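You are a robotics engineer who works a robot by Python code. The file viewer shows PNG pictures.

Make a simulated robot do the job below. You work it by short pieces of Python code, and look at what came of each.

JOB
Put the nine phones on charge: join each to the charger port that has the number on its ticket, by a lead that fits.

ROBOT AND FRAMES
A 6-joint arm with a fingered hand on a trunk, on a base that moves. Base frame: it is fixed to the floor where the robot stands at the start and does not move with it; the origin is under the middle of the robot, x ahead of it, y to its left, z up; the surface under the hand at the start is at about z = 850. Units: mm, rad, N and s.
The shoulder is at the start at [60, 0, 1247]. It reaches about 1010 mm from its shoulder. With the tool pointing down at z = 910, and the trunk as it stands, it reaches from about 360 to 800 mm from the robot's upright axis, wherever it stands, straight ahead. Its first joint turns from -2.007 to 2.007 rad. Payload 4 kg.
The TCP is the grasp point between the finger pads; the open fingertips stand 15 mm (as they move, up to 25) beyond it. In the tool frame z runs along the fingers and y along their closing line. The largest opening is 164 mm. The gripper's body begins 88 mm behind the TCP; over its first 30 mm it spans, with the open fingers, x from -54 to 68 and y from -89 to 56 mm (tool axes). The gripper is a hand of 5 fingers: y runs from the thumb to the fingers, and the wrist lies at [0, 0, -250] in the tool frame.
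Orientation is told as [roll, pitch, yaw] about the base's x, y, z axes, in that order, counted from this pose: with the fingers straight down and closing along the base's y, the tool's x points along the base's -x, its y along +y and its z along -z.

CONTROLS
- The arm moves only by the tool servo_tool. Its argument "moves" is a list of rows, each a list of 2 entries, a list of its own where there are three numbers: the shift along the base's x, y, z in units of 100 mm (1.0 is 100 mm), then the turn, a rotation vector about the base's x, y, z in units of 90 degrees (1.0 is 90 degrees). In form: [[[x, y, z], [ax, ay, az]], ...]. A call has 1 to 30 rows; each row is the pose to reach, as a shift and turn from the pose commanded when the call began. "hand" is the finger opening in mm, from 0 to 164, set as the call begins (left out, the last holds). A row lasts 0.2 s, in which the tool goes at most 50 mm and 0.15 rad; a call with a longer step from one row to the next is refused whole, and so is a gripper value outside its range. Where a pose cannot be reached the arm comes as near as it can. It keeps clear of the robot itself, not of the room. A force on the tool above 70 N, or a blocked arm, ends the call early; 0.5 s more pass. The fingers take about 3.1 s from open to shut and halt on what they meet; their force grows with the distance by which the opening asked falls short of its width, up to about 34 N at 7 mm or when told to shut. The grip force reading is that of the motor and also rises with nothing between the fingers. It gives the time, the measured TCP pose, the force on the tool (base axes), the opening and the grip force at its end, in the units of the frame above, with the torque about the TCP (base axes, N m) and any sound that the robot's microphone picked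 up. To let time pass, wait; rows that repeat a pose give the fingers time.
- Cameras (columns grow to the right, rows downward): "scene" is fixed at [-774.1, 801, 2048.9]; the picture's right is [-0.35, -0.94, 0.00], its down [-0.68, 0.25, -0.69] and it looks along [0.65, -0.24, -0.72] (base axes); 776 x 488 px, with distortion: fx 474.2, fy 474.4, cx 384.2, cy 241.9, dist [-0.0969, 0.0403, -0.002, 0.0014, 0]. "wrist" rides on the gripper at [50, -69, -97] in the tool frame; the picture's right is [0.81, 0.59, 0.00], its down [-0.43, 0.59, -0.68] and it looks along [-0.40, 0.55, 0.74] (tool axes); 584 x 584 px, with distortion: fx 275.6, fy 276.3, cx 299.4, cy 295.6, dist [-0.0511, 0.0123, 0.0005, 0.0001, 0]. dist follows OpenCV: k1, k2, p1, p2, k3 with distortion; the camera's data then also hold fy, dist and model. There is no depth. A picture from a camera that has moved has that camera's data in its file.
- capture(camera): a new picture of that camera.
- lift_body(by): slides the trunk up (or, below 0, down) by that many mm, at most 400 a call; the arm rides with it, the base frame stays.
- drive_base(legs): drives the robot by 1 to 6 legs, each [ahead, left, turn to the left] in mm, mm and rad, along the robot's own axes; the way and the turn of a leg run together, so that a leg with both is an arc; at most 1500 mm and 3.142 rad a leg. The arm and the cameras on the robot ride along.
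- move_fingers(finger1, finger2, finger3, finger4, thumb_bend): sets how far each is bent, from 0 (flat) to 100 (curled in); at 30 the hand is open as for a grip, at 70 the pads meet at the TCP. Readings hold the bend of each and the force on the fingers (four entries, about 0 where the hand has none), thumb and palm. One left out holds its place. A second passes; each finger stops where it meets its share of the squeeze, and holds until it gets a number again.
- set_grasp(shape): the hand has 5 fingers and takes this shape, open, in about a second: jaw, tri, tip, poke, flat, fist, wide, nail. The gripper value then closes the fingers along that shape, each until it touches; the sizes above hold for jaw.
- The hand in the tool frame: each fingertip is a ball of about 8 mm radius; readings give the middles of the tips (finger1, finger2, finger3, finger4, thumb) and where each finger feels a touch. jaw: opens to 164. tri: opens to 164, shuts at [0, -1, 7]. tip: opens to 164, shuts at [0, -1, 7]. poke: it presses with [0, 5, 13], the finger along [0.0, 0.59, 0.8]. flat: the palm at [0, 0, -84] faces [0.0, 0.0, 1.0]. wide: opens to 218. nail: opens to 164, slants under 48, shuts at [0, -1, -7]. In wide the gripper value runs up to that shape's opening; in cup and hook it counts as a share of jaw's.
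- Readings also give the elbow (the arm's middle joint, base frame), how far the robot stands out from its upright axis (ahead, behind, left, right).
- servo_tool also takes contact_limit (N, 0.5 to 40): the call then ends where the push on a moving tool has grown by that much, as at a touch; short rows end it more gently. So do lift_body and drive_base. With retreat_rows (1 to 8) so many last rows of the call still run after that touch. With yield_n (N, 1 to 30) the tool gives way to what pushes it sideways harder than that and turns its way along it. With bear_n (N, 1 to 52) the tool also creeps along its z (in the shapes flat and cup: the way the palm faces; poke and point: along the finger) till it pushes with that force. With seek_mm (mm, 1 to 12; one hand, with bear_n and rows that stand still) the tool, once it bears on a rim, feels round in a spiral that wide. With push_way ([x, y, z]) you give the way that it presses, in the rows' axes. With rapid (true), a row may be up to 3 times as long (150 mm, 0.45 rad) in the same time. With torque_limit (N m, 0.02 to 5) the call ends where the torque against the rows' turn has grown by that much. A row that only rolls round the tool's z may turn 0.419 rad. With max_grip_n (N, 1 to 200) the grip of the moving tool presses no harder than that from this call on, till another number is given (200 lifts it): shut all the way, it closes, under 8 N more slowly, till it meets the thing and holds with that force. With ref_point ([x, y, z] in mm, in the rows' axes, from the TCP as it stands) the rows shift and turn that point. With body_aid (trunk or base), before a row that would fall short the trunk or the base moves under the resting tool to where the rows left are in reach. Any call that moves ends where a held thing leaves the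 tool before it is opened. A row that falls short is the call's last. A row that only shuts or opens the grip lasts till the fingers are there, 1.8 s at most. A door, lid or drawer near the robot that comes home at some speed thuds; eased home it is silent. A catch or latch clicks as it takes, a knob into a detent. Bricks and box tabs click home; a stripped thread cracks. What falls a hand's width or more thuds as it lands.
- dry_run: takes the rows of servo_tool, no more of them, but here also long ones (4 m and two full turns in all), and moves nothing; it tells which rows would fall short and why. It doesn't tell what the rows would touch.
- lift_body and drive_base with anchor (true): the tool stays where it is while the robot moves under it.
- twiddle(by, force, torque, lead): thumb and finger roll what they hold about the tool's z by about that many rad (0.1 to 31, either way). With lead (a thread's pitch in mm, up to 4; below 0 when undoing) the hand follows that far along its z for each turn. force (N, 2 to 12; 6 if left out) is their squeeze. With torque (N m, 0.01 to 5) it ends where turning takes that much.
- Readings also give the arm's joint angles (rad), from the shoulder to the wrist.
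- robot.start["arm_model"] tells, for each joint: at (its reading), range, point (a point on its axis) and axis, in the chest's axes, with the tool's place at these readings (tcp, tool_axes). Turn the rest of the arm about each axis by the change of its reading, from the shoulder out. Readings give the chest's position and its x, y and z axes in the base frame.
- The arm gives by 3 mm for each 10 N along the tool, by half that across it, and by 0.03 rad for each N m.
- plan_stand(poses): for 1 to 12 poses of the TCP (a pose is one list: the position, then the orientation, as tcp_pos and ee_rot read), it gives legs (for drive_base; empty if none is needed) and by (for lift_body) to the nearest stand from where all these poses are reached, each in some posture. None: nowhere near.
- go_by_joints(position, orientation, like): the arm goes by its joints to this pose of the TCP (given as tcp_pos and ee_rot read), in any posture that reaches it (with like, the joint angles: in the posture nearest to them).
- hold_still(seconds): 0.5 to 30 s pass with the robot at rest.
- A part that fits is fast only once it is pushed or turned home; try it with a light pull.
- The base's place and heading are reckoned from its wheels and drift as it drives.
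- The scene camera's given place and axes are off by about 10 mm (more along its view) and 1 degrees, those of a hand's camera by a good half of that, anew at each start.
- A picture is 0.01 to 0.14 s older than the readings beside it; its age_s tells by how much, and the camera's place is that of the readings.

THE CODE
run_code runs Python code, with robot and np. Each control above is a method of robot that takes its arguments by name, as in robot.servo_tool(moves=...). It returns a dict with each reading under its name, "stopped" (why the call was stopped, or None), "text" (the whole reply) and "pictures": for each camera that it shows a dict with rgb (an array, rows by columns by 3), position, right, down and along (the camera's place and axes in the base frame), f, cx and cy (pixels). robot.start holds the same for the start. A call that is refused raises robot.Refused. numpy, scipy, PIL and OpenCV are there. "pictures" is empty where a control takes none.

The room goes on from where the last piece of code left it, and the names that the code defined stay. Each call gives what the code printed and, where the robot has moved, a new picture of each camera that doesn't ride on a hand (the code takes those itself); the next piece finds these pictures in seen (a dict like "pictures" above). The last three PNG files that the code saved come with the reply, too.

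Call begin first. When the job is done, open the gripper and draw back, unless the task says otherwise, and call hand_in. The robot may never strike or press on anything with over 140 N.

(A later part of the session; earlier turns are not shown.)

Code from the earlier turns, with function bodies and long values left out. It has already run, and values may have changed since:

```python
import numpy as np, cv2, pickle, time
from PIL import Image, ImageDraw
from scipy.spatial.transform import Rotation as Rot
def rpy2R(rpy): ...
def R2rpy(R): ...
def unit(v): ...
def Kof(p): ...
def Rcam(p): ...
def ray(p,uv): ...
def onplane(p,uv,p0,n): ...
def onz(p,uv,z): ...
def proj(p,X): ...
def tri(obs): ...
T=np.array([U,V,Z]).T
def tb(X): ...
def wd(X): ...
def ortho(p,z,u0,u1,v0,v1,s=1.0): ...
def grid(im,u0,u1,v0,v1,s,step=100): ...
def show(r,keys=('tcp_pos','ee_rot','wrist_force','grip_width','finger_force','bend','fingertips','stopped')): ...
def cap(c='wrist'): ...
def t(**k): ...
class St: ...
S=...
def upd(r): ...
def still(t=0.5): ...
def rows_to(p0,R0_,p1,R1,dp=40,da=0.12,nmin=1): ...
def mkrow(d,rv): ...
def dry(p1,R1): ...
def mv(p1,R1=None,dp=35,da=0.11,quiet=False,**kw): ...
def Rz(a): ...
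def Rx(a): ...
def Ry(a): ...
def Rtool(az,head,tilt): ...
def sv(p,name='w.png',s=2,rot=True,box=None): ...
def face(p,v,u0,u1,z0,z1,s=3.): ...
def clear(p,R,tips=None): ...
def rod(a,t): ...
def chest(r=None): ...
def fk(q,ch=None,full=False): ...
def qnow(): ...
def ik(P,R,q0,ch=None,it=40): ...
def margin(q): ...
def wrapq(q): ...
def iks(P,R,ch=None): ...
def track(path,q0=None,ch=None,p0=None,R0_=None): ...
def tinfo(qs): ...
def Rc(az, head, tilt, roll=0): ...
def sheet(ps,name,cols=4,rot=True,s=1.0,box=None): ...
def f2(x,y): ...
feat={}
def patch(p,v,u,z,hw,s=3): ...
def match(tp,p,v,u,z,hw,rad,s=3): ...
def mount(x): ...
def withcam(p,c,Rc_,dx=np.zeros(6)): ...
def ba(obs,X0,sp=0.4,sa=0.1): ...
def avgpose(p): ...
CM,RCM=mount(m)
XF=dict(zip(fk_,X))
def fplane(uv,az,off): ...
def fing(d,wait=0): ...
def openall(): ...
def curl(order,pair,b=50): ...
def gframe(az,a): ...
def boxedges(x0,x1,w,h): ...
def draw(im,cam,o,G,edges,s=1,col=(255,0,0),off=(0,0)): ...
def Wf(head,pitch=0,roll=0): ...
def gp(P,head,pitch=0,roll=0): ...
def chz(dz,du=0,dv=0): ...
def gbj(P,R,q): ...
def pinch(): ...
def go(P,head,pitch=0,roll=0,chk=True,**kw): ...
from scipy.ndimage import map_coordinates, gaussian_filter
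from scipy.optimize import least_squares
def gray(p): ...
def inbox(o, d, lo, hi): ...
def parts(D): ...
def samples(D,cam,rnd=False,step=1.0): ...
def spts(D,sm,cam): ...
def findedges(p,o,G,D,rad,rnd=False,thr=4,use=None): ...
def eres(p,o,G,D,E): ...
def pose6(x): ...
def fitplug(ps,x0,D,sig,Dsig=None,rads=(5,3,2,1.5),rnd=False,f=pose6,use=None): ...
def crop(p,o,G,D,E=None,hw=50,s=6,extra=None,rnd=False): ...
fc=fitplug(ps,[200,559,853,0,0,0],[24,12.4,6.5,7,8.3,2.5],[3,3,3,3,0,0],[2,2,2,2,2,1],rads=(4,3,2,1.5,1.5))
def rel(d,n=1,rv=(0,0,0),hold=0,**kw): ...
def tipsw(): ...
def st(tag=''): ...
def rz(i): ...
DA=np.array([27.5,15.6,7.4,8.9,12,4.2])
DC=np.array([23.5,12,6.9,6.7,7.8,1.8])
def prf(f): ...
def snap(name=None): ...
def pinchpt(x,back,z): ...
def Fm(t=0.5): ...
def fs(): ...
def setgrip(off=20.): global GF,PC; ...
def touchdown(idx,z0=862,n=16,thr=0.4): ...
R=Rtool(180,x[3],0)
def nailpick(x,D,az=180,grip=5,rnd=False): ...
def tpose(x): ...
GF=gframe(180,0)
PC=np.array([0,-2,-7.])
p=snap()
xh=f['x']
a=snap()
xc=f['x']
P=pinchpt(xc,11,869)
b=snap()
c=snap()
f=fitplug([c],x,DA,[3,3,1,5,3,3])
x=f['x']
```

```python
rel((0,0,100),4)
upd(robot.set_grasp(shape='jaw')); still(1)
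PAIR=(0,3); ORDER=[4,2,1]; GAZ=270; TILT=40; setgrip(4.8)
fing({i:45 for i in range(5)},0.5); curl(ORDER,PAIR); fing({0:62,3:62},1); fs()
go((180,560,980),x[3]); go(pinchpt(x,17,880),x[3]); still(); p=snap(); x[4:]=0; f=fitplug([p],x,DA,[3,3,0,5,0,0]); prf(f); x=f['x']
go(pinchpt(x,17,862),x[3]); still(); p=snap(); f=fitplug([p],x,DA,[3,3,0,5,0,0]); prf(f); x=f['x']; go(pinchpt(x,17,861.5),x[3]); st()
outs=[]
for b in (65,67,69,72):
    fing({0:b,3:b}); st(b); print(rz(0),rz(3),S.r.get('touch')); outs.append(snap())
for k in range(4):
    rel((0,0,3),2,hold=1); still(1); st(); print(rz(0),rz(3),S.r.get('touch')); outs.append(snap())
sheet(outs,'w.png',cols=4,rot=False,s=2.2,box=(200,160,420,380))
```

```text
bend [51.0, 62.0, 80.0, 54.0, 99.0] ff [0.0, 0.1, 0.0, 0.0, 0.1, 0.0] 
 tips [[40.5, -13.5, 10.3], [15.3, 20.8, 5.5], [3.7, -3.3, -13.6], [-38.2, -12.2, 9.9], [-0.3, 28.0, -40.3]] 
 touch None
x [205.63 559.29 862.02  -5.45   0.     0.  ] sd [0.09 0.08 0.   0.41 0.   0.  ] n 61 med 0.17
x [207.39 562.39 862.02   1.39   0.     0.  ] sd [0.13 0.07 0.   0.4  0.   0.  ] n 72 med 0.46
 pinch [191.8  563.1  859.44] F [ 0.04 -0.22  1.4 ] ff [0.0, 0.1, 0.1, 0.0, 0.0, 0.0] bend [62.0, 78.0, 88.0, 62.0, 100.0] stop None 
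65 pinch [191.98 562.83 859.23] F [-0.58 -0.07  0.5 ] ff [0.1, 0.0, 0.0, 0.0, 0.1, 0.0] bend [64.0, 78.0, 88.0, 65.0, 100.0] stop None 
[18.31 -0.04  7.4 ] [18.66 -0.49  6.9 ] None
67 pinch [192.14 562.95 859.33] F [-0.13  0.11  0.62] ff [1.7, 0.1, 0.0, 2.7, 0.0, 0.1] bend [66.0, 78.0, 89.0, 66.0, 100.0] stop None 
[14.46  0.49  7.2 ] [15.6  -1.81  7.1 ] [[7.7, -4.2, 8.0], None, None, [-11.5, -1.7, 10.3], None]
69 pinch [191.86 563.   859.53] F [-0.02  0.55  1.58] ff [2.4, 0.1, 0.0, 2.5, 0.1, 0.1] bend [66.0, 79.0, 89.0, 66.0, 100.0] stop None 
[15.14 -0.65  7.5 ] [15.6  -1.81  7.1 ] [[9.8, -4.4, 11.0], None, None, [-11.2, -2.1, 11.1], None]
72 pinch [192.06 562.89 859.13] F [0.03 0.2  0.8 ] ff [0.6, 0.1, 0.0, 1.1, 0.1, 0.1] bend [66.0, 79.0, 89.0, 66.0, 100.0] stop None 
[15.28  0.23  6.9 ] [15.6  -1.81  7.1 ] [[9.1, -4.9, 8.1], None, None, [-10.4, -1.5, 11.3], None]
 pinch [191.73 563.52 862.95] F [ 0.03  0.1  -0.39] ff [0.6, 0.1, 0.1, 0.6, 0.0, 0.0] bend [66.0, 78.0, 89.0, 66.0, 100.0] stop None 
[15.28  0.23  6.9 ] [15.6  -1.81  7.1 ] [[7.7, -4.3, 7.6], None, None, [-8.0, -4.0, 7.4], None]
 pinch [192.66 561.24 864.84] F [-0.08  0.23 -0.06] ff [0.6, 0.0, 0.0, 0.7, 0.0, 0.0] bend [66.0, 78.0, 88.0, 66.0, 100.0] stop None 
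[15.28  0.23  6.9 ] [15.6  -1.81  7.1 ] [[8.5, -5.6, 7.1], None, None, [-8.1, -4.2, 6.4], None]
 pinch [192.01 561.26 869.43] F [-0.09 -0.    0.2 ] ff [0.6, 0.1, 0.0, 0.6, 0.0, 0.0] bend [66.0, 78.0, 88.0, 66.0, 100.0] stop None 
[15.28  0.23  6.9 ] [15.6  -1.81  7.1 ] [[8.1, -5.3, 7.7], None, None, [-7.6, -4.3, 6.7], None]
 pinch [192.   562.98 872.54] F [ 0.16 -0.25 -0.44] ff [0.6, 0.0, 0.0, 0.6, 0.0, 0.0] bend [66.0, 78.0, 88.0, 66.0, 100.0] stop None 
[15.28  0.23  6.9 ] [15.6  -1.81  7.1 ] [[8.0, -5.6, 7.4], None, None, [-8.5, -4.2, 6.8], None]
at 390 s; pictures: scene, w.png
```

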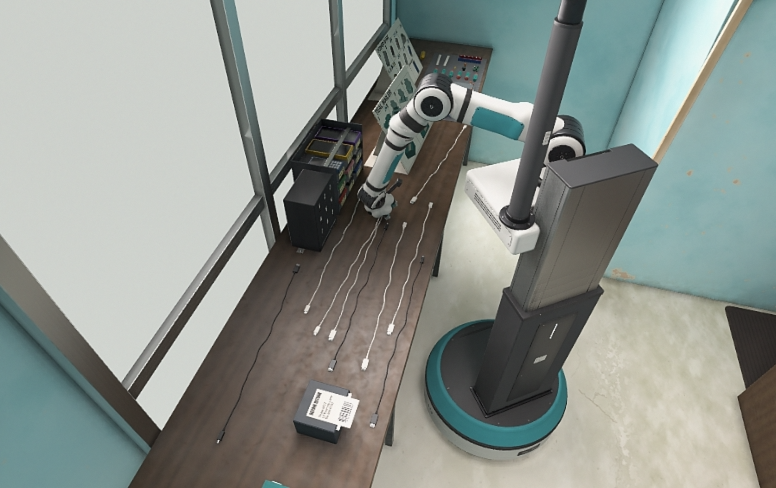

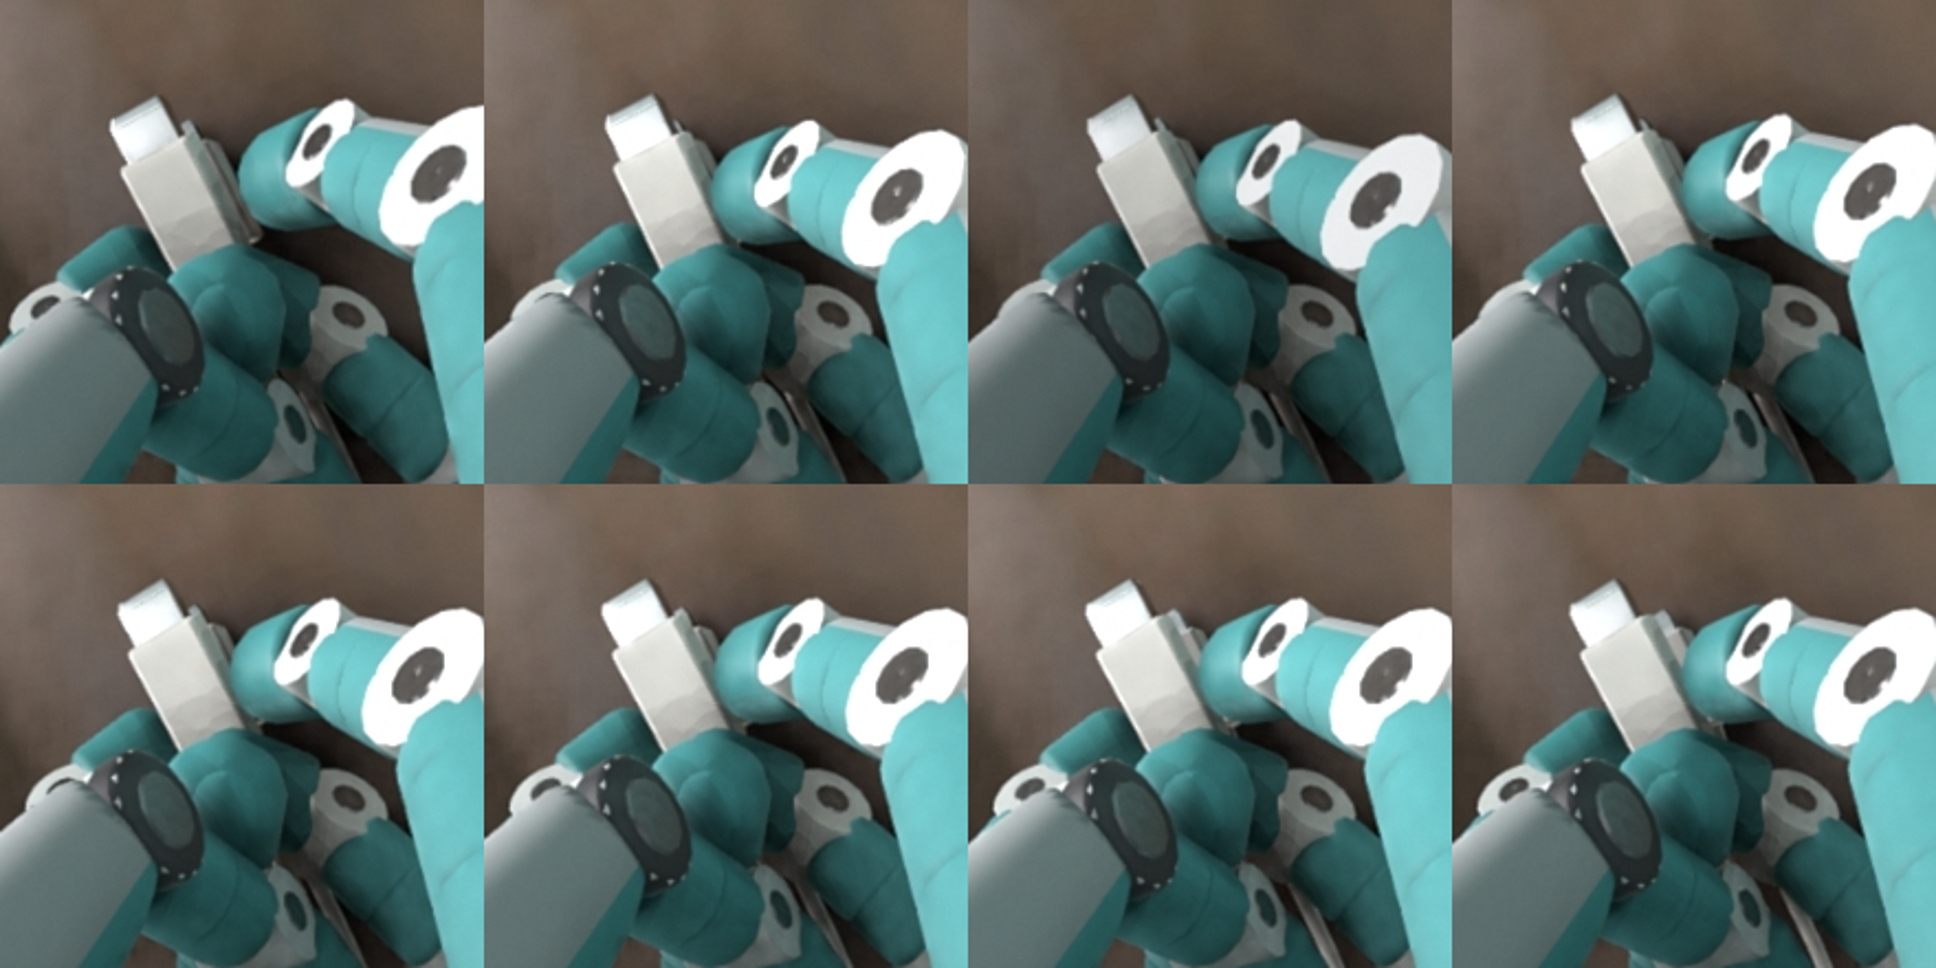

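```python
outs=[]
def inh(D,x0=None,rnd=False,sig=(3,2,2,5,8,5),rads=(5,3,2,1.5)):
    p=snap(); f=fitplug([p],[17,0,0,0,0,0] if x0 is None else x0,D,sig,f=tpose,rnd=rnd,rads=rads); prf(f)
    f['im']=crop(p,*tpose(f['x']),D,f['E'][0],hw=50,s=5,rnd=rnd); return f
f=inh(DA); outs.append(f['im'])
for g in (12,22,200):
    rel((0,0,0),1,hold=4,max_grip_n=g); st(g); print(rz(0),rz(3),S.r.get('touch'))
    fing({0:74,3:74},1); st(); print(rz(0),rz(3),S.r.get('touch')); f=inh(DA,f['x']); outs.append(f['im'])
still(5); st(); print(rz(0),rz(3),S.r.get('touch')); f=inh(DA,f['x']); outs.append(f['im'])
sheet(outs,'w.png',cols=3,rot=False)
```

```text
x [18.74 -0.46  3.2   4.49 -2.37 -2.35] sd [0.36 0.36 0.76 1.04 2.57 3.67] n 49 med 0.19
12 pinch [192.   562.98 872.54] F [-0.14 -0.05 -0.07] ff [0.4, 0.1, 0.0, 0.4, 0.0, 0.0] bend [66.0, 79.0, 89.0, 66.0, 100.0] stop None 
[17.55 -0.29  6.5 ] [15.6  -1.81  7.1 ] [[9.3, -4.9, 7.4], None, None, [-7.8, -4.0, 5.3], None]
 pinch [192.   562.98 872.54] F [ 0.2  0.2 -0.1] ff [2.7, 0.0, 0.0, 2.8, 0.0, 0.1] bend [65.0, 80.0, 89.0, 67.0, 100.0] stop None 
[17.14 -0.    9.2 ] [14.07 -0.05  8.2 ] [[9.7, -5.2, 8.4], None, None, [-6.7, -3.6, 8.5], None]
x [19.88 -2.94  4.97 -0.96  9.39  3.2 ] sd [0.19 0.2  0.45 0.61 1.32 2.24] n 66 med 0.09
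22 pinch [192.   562.98 872.54] F [-0.05 -0.19  0.  ] ff [2.6, 0.1, 0.0, 2.7, 0.0, 0.1] bend [65.0, 81.0, 90.0, 67.0, 100.0] stop None 
[17.14 -0.    9.2 ] [14.07 -0.05  8.2 ] [[10.0, -5.4, 8.7], None, None, [-6.1, -4.3, 8.4], None]
 pinch [192.   562.98 872.54] F [-0.08  0.23 -0.12] ff [6.4, 0.0, 0.0, 6.4, 0.0, 0.0] bend [65.0, 81.0, 90.0, 68.0, 100.0] stop None 
[15.61  2.44  8.  ] [11.59 -2.19  6.7 ] [[9.7, -3.7, 8.3], None, None, [-5.2, -2.0, 6.8], None]
x [17.57 -2.52  4.08  1.47  8.09  4.56] sd [0.14 0.17 0.39 0.65 1.43 2.12] n 57 med 0.11
200 pinch [192.   562.98 872.54] F [-0.02  0.07 -0.04] ff [6.4, 0.0, 0.1, 6.4, 0.0, 0.0] bend [65.0, 82.0, 91.0, 68.0, 100.0] stop None 
[15.61  2.44  8.  ] [11.59 -2.19  6.7 ] [[9.6, -2.8, 8.2], None, None, [-6.6, -2.3, 6.7], None]
 pinch [192.   562.98 872.54] F [ 0.15 -0.12 -0.09] ff [9.4, 0.0, 0.1, 9.4, 0.0, 0.1] bend [65.0, 82.0, 91.0, 69.0, 100.0] stop None 
[15.64  1.72  9.1 ] [10.64 -2.51  7.6 ] [[10.3, -2.6, 8.0], None, None, [-6.0, -0.8, 6.7], None]
x [16.55 -0.71  4.51  2.68  4.73  3.52] sd [0.68 0.62 1.72 0.71 2.05 3.58] n 47 med 0.21
 pinch [192.   562.98 872.54] F [ 0.06 -0.01 -0.15] ff [9.4, 0.0, 0.0, 9.3, 0.0, 0.0] bend [65.0, 82.0, 91.0, 69.0, 100.0] stop None 
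[15.64  1.72  9.1 ] [10.64 -2.51  7.6 ] [[9.5, -2.1, 7.7], None, None, [-6.0, -1.2, 6.8], None]
x [16.6  -0.76  4.73  2.58  5.01  3.36] sd [0.7  0.63 1.74 0.75 2.18 3.8 ] n 44 med 0.27
at 404 s; pictures: scene, w.png
```

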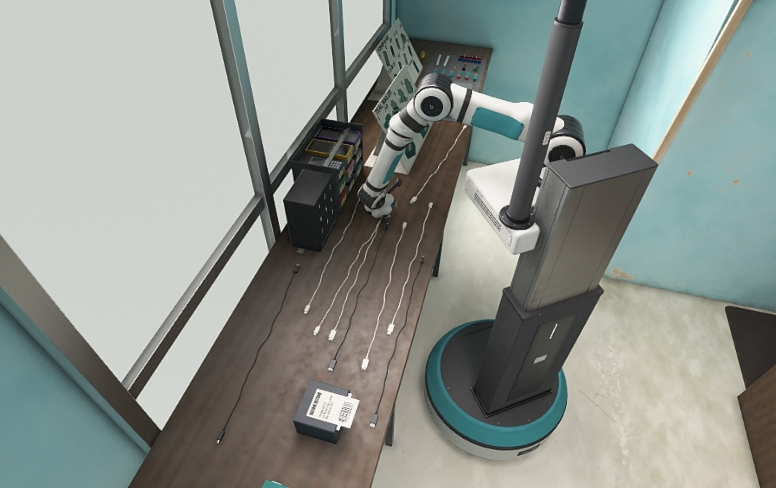

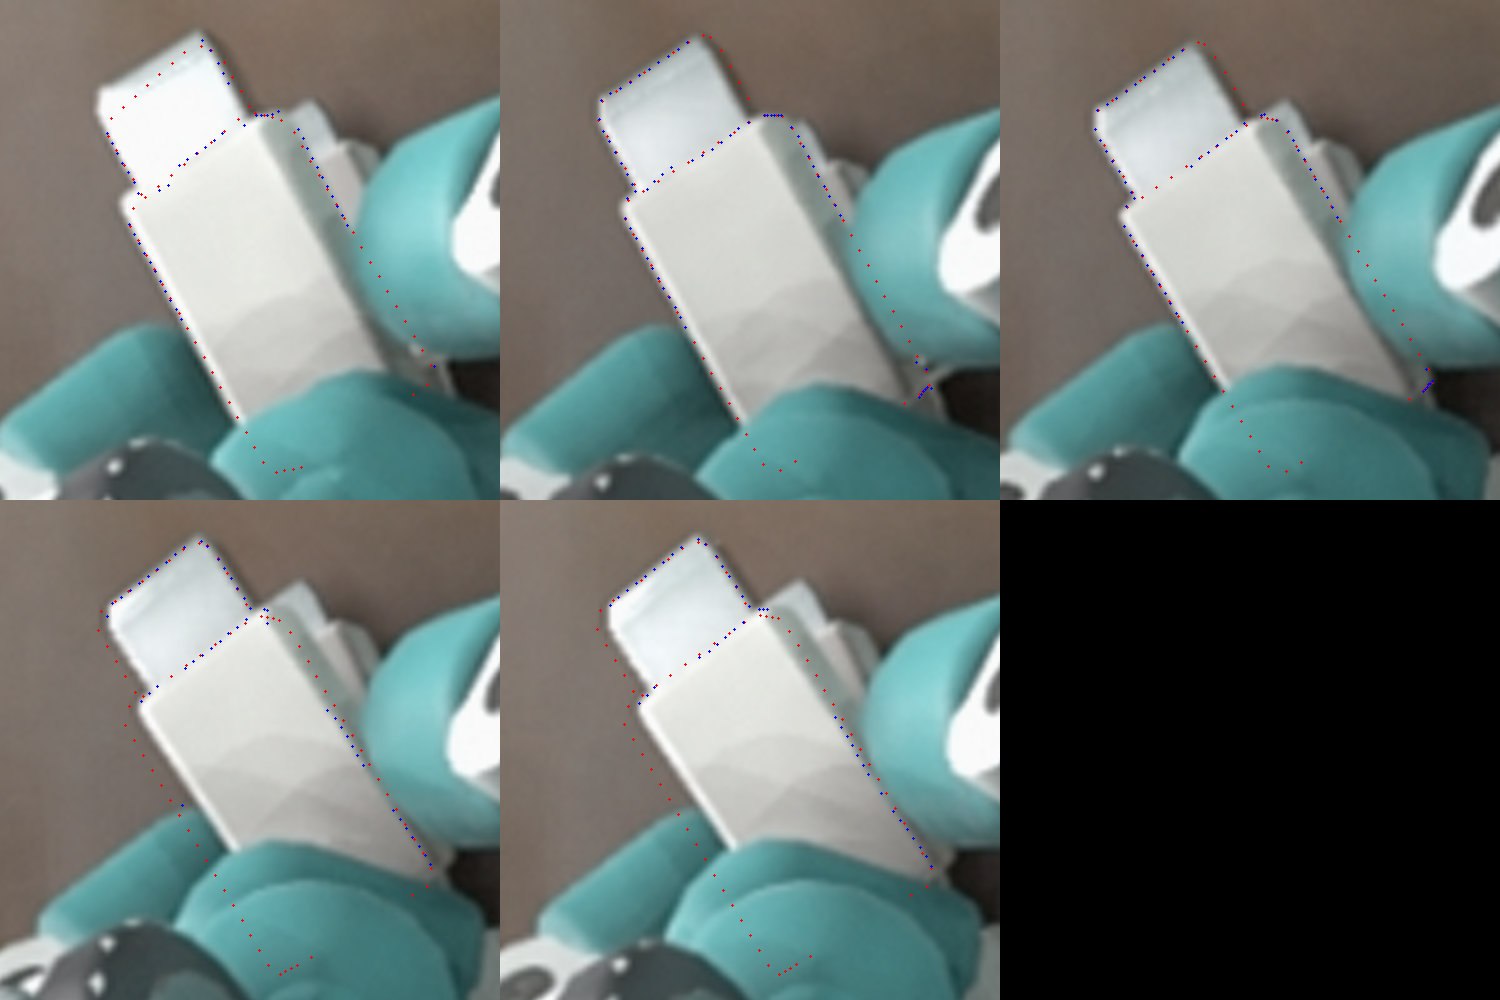

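```python
lib6=r'''
if not hasattr(S,'Rk'): S.Rk=np.eye(3); S.tk=np.zeros(3)
def upd(r):
    S.r=r; S.p=S.Rk@np.array(r['tcp_pos'],float)+S.tk; S.R=S.Rk@rpy2R(r['ee_rot']); return r
def chest(r=None):
    r=r or S.r
    A=np.array(r['chest axes']).T; u,s,v=np.linalg.svd(A)
    return S.Rk@np.array(r['chest position'],float)+S.tk,S.Rk@u@v
def mkrow(d,rv): return [list(map(float,S.Rk.T@np.array(d)/100)),list(map(float,S.Rk.T@np.array(rv)/(np.pi/2)))]
def gbj(P,R,q):
    like=[q[0],q[1],0,q[2],q[3],q[4],q[5]]
    r=upd(robot.go_by_joints(position=list(map(float,S.Rk.T@(P-S.tk))),orientation=list(map(float,R2rpy(S.Rk.T@R))),like=list(map(float,like))))
    print('gbj',r['stopped'],tb(S.p),qnow()); return r
def snap(name=None):
    p=robot.capture(camera='wrist')['pictures']['wrist']
    p['tcp']=np.array(S.r['tcp_pos'],float); p['R']=rpy2R(S.r['ee_rot']); p['tips']=np.array(S.r['fingertips']); p['q']=S.r['joint angles']
    p=avgpose(p); p['tcp']=S.Rk@p['tcp']+S.tk; p['R']=S.Rk@p['R']
    p=withcam(p,CM,RCM)
    if name: S.pics[name]=p
    S.last=p; S.p=p['tcp'].copy(); S.R=p['R'].copy()
    return p
def setpose(p,dx):
    q=withcam(p,CM,RCM,dx); q['tcp']=p['tcp']+dx[:3]; q['R']=Rot.from_rotvec(dx[3:]/100).as_matrix()@p['R']; return q
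def visible(p,X,hw):
    pts=wd(X+np.array([[a*hw[0],0,b*hw[1]] for a in(-1,0,1) for b in(-1,0,1)]))
    c=(pts-p['position'])@Rcam(p)
    if (c[:,2]<15).any() or (np.hypot(c[:,0],c[:,1])>1.7*c[:,2]).any(): return False
    uv=proj(p,pts); gray(p)
    return not((uv<2).any() or (uv>581).any())
def locate(p,rads=(6,2.5),sp=1.0,sa=0.25,thr=0.8,keys=None,verbose=True):
    dx=np.zeros(6)
    for rad in rads:
        q=setpose(p,dx); ob=[]
        for k in (keys or TPL):
            tp,hw=TPL[k]; X=XF[k]
            if k in S.used or not visible(q,X,hw): continue
            uv,sc=match(tp,q,X[1],X[0],X[2],hw,rad)
            if sc>thr: ob.append((k,uv,sc))
        if len(ob)<1: 
            if verbose: print('no features')
            return p,[]
        Xs=wd([XF[o[0]] for o in ob]); uvs=np.array([o[1] for o in ob])
        sg=np.array([0.15*276/np.linalg.norm(X-q['position'])+0.1 for X in Xs])[:,None]
        s=least_squares(lambda d: np.r_[((proj(setpose(p,d),Xs)-uvs)/sg).ravel(),d[:3]/sp,d[3:]/sa],dx,loss='soft_l1'); dx=s.x
    if verbose: print('loc',[o[0] for o in ob],'d',tb(dx[:3]),np.degrees(tb(dx[3:])/100),'res',np.abs(s.fun[:-6]).max().round(1))
    q=setpose(p,dx); q['dx']=dx; return q,ob
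def adopt(p,q):
    dR=q['R']@p['R'].T; yaw=np.arctan2(dR[1,0]-dR[0,1],dR[0,0]+dR[1,1]); dR=Rz(np.degrees(yaw)); dt=q['tcp']-dR@p['tcp']; dt[2]=0
    S.Rk=dR@S.Rk; S.tk=dR@S.tk+dt; upd(S.r); print('frame corr',tb(S.tk),np.degrees(np.arctan2(S.Rk[1,0],S.Rk[0,0])).round(2))
def basepos():
    b=S.r['robot x, y, heading']; return tb(S.Rk@np.array([b[0],b[1],0])+S.tk),b[2]+np.arctan2(S.Rk[1,0],S.Rk[0,0])
def drive(u,v=-20,anchor=False):
    b,h=basepos(); d=Rz(-np.degrees(h))@wd([u-b[0],v-b[1],0])
    r=upd(robot.drive_base(legs=[[float(d[0]),float(d[1]),float(-h)]],anchor=anchor)); print('base',basepos(),r['stopped']); return r
def escore(p,o,G,D,rnd):
    if 'gx' not in p:
        g=gray(p); p['gx']=np.dstack([gaussian_filter(g[...,k],0.7,order=(0,1)) for k in range(3)]).mean(2); p['gy']=np.dstack([gaussian_filter(g[...,k],0.7,order=(1,0)) for k in range(3)]).mean(2)
        p['gx']*=1-p['teal']; p['gy']*=1-p['teal']
    cam=G.T@(p['position']-o); sm=samples(D,cam,rnd,1.5); X=spts(D,sm,cam)
    uv=proj(p,o+X@G.T); tg=proj(p,o+(X+np.eye(3)[[s[2] for s in sm]]*0.3)@G.T)-uv
    tg/=np.linalg.norm(tg,axis=1)[:,None]; return uv,np.c_[-tg[:,1],tg[:,0]]
def coarse(p,x0,D,f,rnd=False,px=12,angs=np.arange(-12,12.1,3),cap=8.):
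    best=(-1,None); sh=np.array([[a,b] for a in np.arange(-px,px+.1,1) for b in np.arange(-px,px+.1,1)])
    for a in angs:
        x=np.array(x0,float); x[3]+=a; uv,nr=escore(p,*f(x),D,rnd); Q=uv[None]+sh[:,None]
        gx=map_coordinates(p['gx'],[Q[...,1],Q[...,0]],order=1); gy=map_coordinates(p['gy'],[Q[...,1],Q[...,0]],order=1)
        gn=np.abs(gx*nr[:,0]+gy*nr[:,1]); gt=np.abs(gx*nr[:,1]-gy*nr[:,0])
        sc=(np.tanh(np.maximum(gn-gt,0)/cap)).mean(1); j=sc.argmax()
        if sc[j]>best[0]: best=(sc[j],x,sh[j])
    sc,x,s=best; c=lambda x: proj(p,f(x)[0])[0]; tgt=c(x)+s
    r=least_squares(lambda d: c(x+np.r_[d,0,0,0,0])-tgt,[0.,0.]); x[:2]+=r.x
    return x,sc
'''
open('lib6.py','w').write(lib6); exec(lib6)
S.used=set()
TPL={}
for k,(ref,_,hw) in feat.items():
    X=XF[k]; TPL[k]=(patch(S.pics[ref],X[1],X[0],X[2],hw),hw)
def inh(D,x0=None,rnd=False,sig=(3,2,1.5,5,6,4),p=None,px=8):
    p=p or snap(); S.last=p; x0=[17,0,2,0,0,0] if x0 is None else x0
    x1,sc=coarse(p,x0,D,tpose,rnd,px=px)
    f=fitplug([p],x1,D,sig,f=tpose,rnd=rnd,rads=(2.5,2,1.5)); prf(f)
    f['im']=crop(p,*tpose(f['x']),D,f['E'][0],hw=50,s=5,rnd=rnd); return f
go((185,560,900),0)
for ub in (0,150,220,300):
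    print(ub,[(P,[ (q.round(2),round(margin(q),2)) for q in iks(*gp(P,90),chz(0,ub,-20)) if q[4]>0]) for P in [(-42,690,903),(58,690,1015)]])
drive(220,-20,anchor=True); still(); st(); p=snap(); q,ob=locate(p,rads=(12,4),sp=8,sa=1.5)
f=inh(DA,p=p); sheet([p],'w.png',cols=1,rot=False,s=1.5); sheet([f['im']],'w2.png',cols=1,rot=False)
```

```text
0 [((-42, 690, 903), [(array([-1.12,  1.13,  1.66, -2.81,  0.36, -0.18]), 0.05)]), ((58, 690, 1015), [(array([-0.93,  0.84,  1.84,  3.09,  0.24,  0.03]), -0.23)])]
150 [((-42, 690, 903), [(array([-1.39,  1.19,  1.48, -2.14,  0.34, -0.63]), 0.57)]), ((58, 690, 1015), [(array([-1.22,  0.87,  1.77, -2.37,  0.25, -0.55]), 0.5)])]
220 [((-42, 690, 903), [(array([-1.5 ,  1.25,  1.34, -1.76,  0.35, -0.92]), 0.46)]), ((58, 690, 1015), [(array([-1.34,  0.91,  1.69, -1.98,  0.27, -0.84]), 0.62)])]
300 [((-42, 690, 903), [(array([-1.6 ,  1.35,  1.11, -1.35,  0.42, -1.27]), 0.35)]), ((58, 690, 1015), [(array([-1.47,  0.97,  1.54, -1.58,  0.33, -1.14]), 0.49)])]
base (array([214.25, -14.14,   0.  ]), np.float64(-0.001)) None
 pinch [185.37 559.39 898.93] F [-0.    0.26 -0.23] ff [9.4, 0.1, 0.0, 9.4, 0.1, 0.0] bend [65.0, 82.0, 91.0, 69.0, 100.0] stop None 
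loc ['F2', 'T2', 'T5'] d [-0.17 -0.71  0.82] [-0.04  0.05  0.27] res 0.2
x [17.29 -1.19  2.82  5.78  8.34  1.54] sd [0.15 0.17 0.38 0.67 1.53 2.16] n 57 med 0.13
at 411 s; pictures: scene, w.png, w2.png
```

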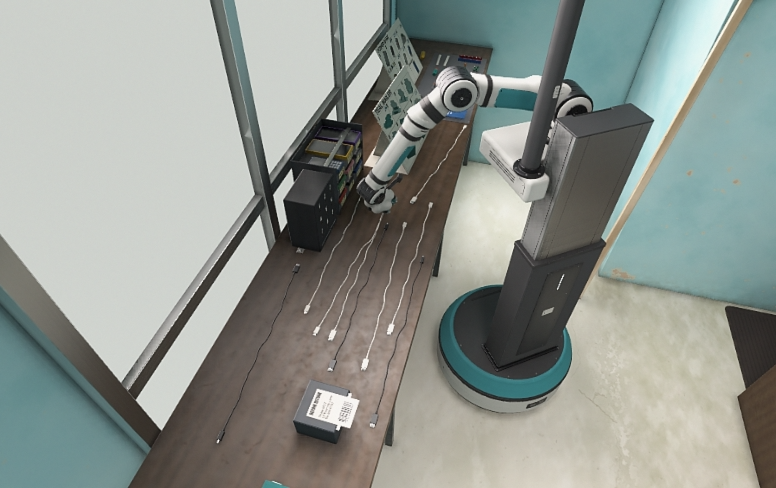

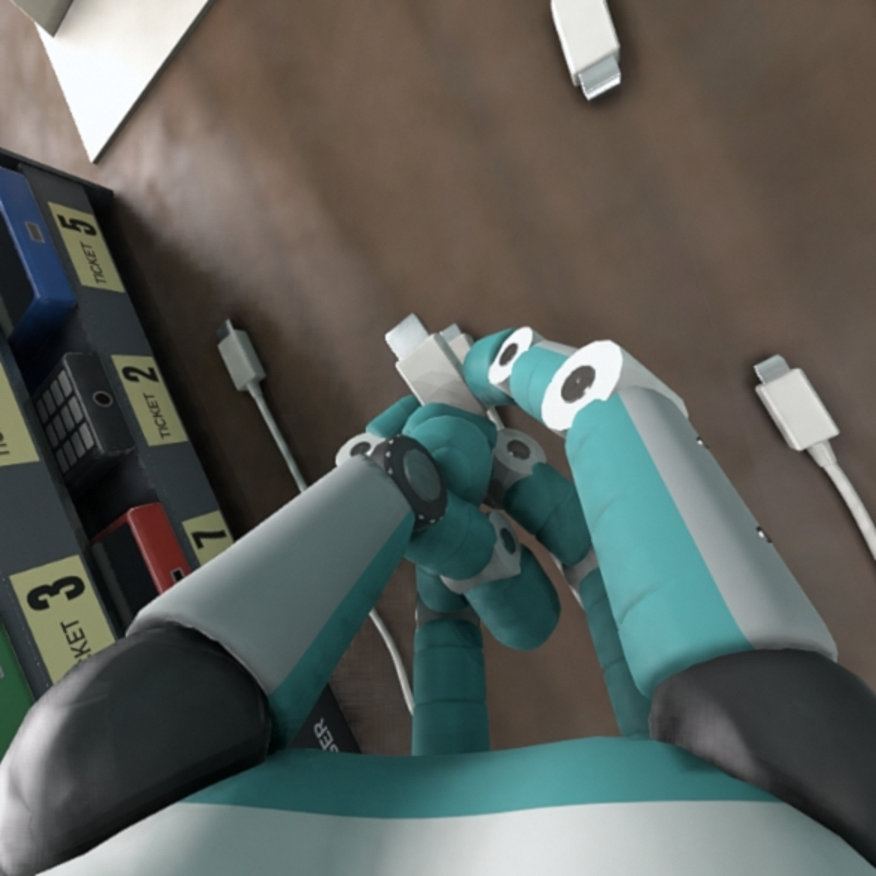

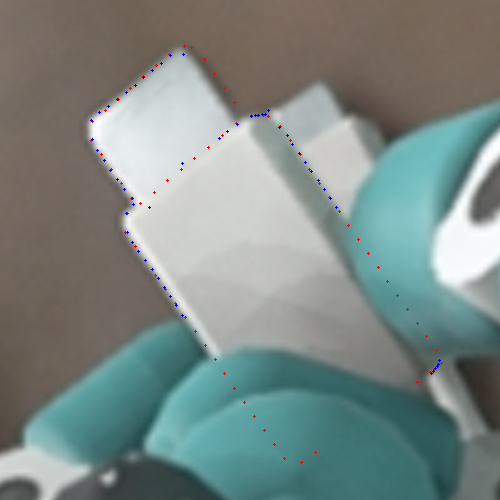

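```python
go((150,600,930),20); go((-42,640,920),90); go((-42,660,903),90); still(); st(); p=snap(); q,ob=locate(p,rads=(8,3),sp=3,sa=0.5)
f=inh(DA,f['x'],p=q); sheet([p],'w.png',cols=1,rot=False,s=2); sheet([f['im']],'w2.png',cols=1,rot=False)
```

```text
pinch [-42.67 660.17 902.53] F [ 0.15 -0.1  -0.33] ff [9.5, 0.1, 0.1, 9.4, 0.1, 0.1] bend [65.0, 83.0, 91.0, 69.0, 100.0] stop None 
loc ['P7', 'D7', 'P8', 'D8'] d [-1.57  0.23 -0.04] [-0.14 -0.14  0.01] res 1.1
x [17.2  -1.11  3.23  6.69  7.15  2.77] sd [0.27 0.3  0.65 0.69 1.44 2.4 ] n 64 med 0.10
at 417 s; pictures: scene, w.png, w2.png
```

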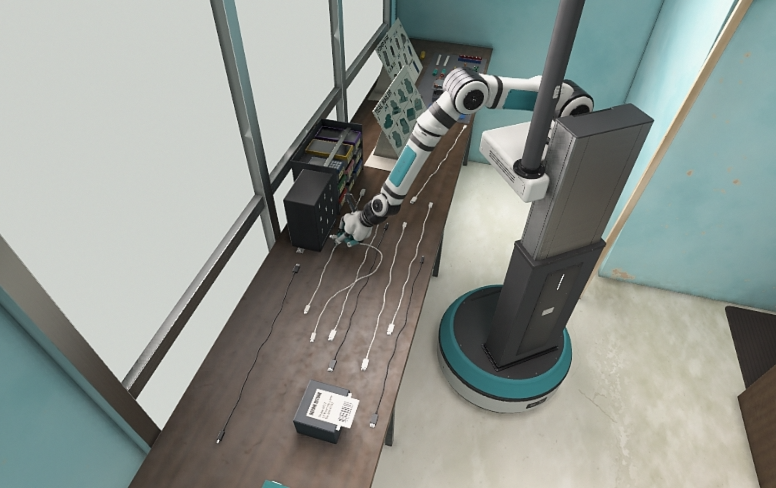

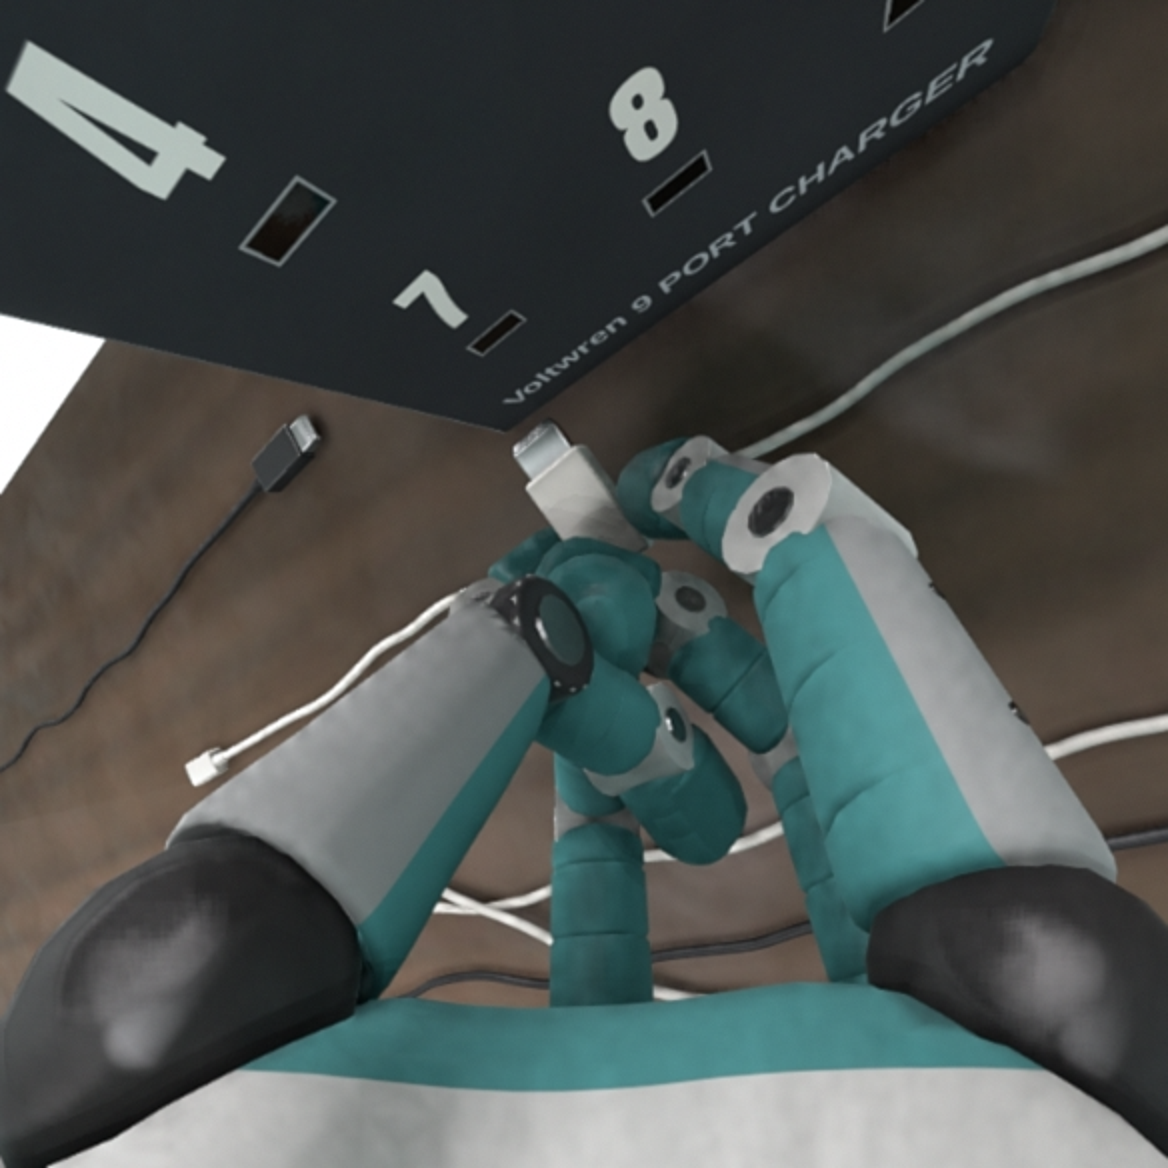

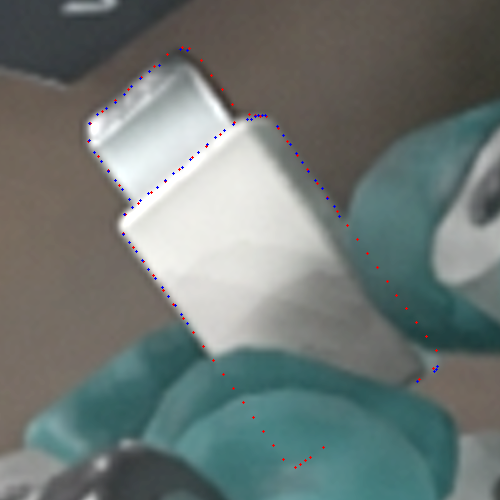

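```python
xh=f['x']; Q7=q
outs=[]
for k in ('g0','g2','g3'):
    p=S.pics[k]
    for pit in (-6,6):
        f2_=fitplug([p],[14.2,603.5,854.6,-1,pit,0],DA,[3,3,1.5,5,8,5],rads=(3,2,1.5,1.5)); print(k,end=' '); prf(f2_)
    outs.append(crop(p,*pose6(f2_['x']),DA,f2_['E'][0],hw=42,s=7))
sheet(outs,'w.png',cols=3,rot=False)
Image.fromarray(face(Q7,713.6,-62,-22,945,995,16)).save('w2.png')
```

```text
g0 x [ 14.09 603.26 854.56  -2.68  -4.2   -2.75] sd [0.2  0.23 0.7  0.57 1.75 1.96] n 99 med 0.15
g0 x [ 14.15 603.17 854.27  -2.25  -2.72  -1.81] sd [0.18 0.21 0.65 0.59 1.81 1.98] n 98 med 0.13
g2 x [ 14.9  602.99 854.58  -1.66  -1.03  -1.67] sd [0.18 0.18 0.52 0.61 1.76 1.95] n 98 med 0.11
g2 x [ 14.91 602.97 854.53  -1.51  -0.58  -1.19] sd [0.18 0.18 0.51 0.57 1.64 1.95] n 98 med 0.10
g3 x [ 15.19 603.44 853.4   -1.85  -1.84   0.13] sd [0.21 0.24 0.54 0.52 1.19 2.47] n 83 med 0.12
g3 x [ 15.2  603.41 853.36  -1.65  -1.23   0.91] sd [0.21 0.23 0.52 0.52 1.19 2.43] n 83 med 0.12
at 417 s; pictures: w.png, w2.png
```

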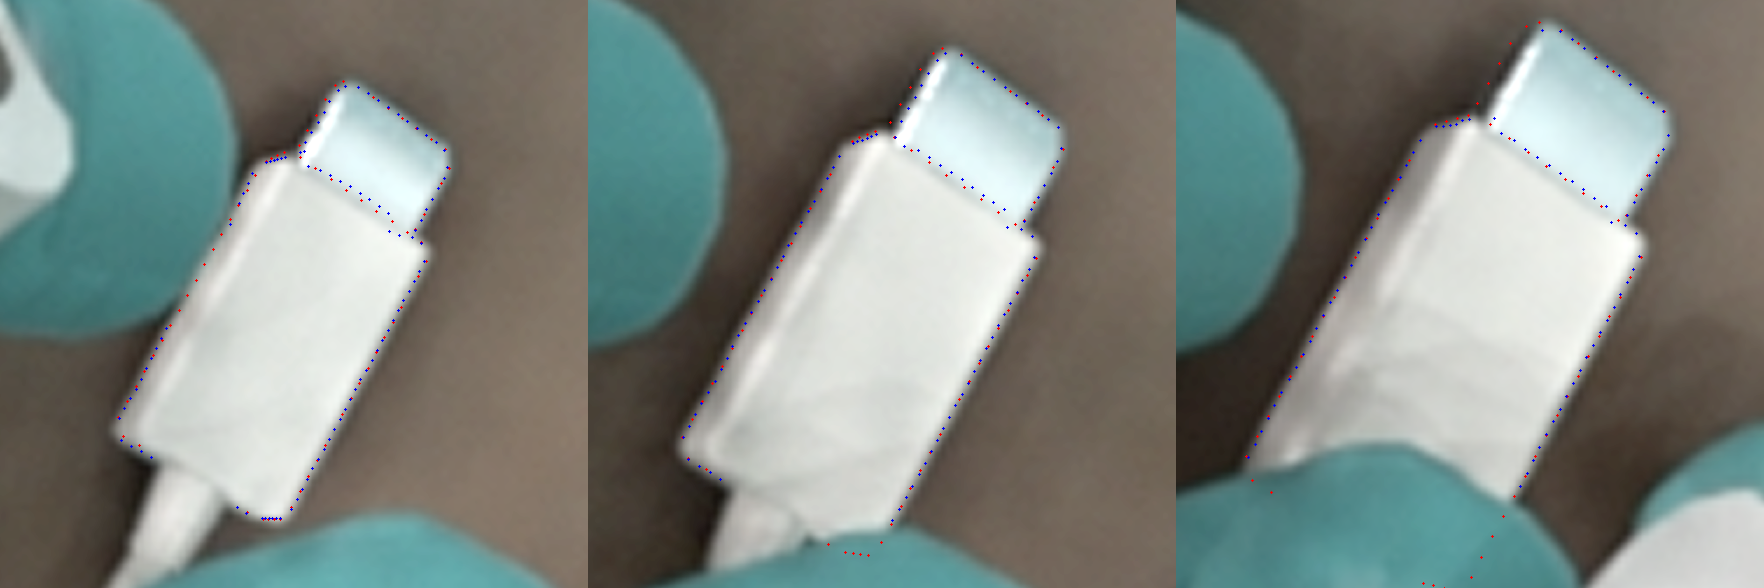

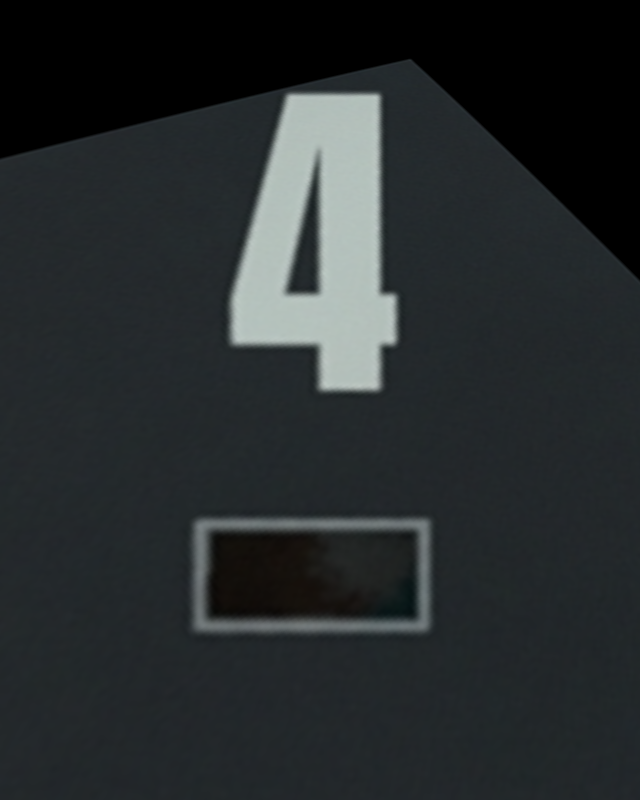

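```python
VF=713.6
def plugw(q,xh):
    S.last=q; o,G=tpose(xh); return o,G
def ang(G):
    M=T.T@G; return np.array([np.degrees(np.arctan2(M[1,0],M[0,0])),np.degrees(np.arcsin(M[2,0])),np.degrees(np.arctan2(M[2,1],M[2,2]))])
def look(D,xh,rnd=False,sig=(1.5,1.5,1,3,4,3),fit=True,verbose=False):
    still(); p=snap(); q,ob=locate(p,rads=(5,2),sp=2,sa=0.3,verbose=verbose)
    f=None
    if fit:
        S.last=q; f=fitplug([q],xh,D,sig,f=tpose,rnd=rnd,rads=(2.5,2,1.5)); xh=f['x']
    o,G=plugw(q,xh); tip=tb(o+G[:,0]*D[3])
    print('tip',tip,'ang',ang(G),'xh',xh,'nf',len(ob),'n',f and (f['n'],round(f['med'],2)),'F',tb(S.r['mean force']),'ff',S.r['finger forces'][0],S.r['finger forces'][3])
    return q,xh,tip,G,f
def shift_to(q,xh,D,tipt,a=(90,0,0),gain=1.0,rot=True,dp=10):
    o,G=plugw(q,xh); tip=o+G[:,0]*D[3]
    dR=Wf(*a)@G.T if rot else np.eye(3)
    p1=wd(tipt)+dR@(q['tcp']-tip); d=(p1-q['tcp'])*gain; rv=Rot.from_matrix(dR).as_rotvec()*gain
    n=int(max(1,np.ceil(np.linalg.norm(d)/dp),np.ceil(np.linalg.norm(rv)/0.05)))
    return rel(tb(d),n,tb(rv),hold=1,**({'contact_limit':4} if np.linalg.norm(d)>3 else {}))
port=XF['P7'].copy()
q=Q7
shift_to(q,xh,DA,[port[0],VF-12,port[2]])
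for k in range(4):
    q,xh,tip,G,f=look(DA,xh,verbose=True)
    tgt=np.array([port[0],VF-4,port[2]])
    if np.abs(tip-tgt)[[0,2]].max()<0.4 and abs(tip[1]-tgt[1])<1.5: break
    shift_to(q,xh,DA,tgt,rot=np.abs(ang(G)-[90,0,0]).max()>1.5)
def portview(q,xh,D,f,port,rnd=False,wh=(14.7,7)):
    o,G=plugw(q,xh)
    return crop(q,o+G[:,0]*10,G,D*0+1e-3+np.r_[0,0,0,0,0,0],None,1,1) if False else crop2(q,o,G,D,f,port,rnd,wh)
def crop2(p,o,G,D,f,port,rnd,wh,hw=60,s=5):
    c=proj(p,o+G@[0,0,0])[0].round().astype(int); off=c-hw
    im=cv2.warpAffine(p['rgb'],np.array([[s,0,(-off[0]+.5)*s-.5],[0,s,(-off[1]+.5)*s-.5]],float),(2*hw*s,2*hw*s),flags=cv2.INTER_CUBIC)
    mx=np.percentile(im,99.5); im=np.clip((im/max(mx,60))**0.75*250,0,255).astype(np.uint8)
    cam=G.T@(p['position']-o); sm=samples(D,cam,rnd,1.5)
    dot=lambda q,col,r=1: cv2.circle(im,tuple((((q-off+.5)*s-.5)).round().astype(int)),r,col,-1)
    for q_ in proj(p,o+spts(D,sm,cam)@G.T): dot(q_,(255,0,0))
    for a in(-1,1):
        for b in(-1,1): dot(proj(p,wd(port+[a*wh[0]/2,0,b*wh[1]/2]))[0],(255,255,0),2)
    return im
sheet([portview(q,xh,DA,f,port)],'w.png',cols=1,rot=False); sv(q,'w2.png',1.5,False)
```

```text
loc ['P7', 'D7', 'P8', 'D8'] d [-2.09  0.48  0.25] [-0.05 -0.04  0.01] res 1.0
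tip [-41.94 702.18 903.92] ang [89.78  1.43  0.01] xh [17.21 -1.22  3.61  6.11  8.63  2.96] nf 4 n (67, 0.07) F [ 0.09 -0.08 -0.16] ff 9.6 9.4
loc ['P7', 'D7', 'P8', 'D8'] d [-2.45  2.04 -0.59] [-0.05 -0.04  0.02] res 1.1
tip [-42.45 708.96 902.92] ang [89.62  1.8   0.26] xh [17.18 -1.29  3.74  5.9   8.99  3.18] nf 4 n (58, 0.07) F [ 0.16 -0.02 -0.35] ff 9.5 9.4
loc ['D4', 'P7', 'D7', 'P8', 'D8'] d [-1.01  0.68  0.68] [-0.06 -0.09  0.  ] res 1.2
tip [-42.44 709.93 903.79] ang [89.64 -0.16  0.46] xh [17.22 -1.23  3.56  5.93  8.76  3.33] nf 5 n (61, 0.07) F [-0.04 -0.63  0.02] ff 9.5 9.4
loc ['D4', 'P7', 'D7', 'P8', 'D8'] d [-1.37  1.08 -0.18] [-0.06 -0.08  0.01] res 1.3
tip [-41.83 709.16 903.45] ang [89.74 -0.86  0.6 ] xh [17.18 -1.2   3.49  6.06  8.06  3.44] nf 5 n (65, 0.12) F [ 0.2   0.15 -0.02] ff 9.4 9.5
at 422 s; pictures: scene, w.png, w2.png
```

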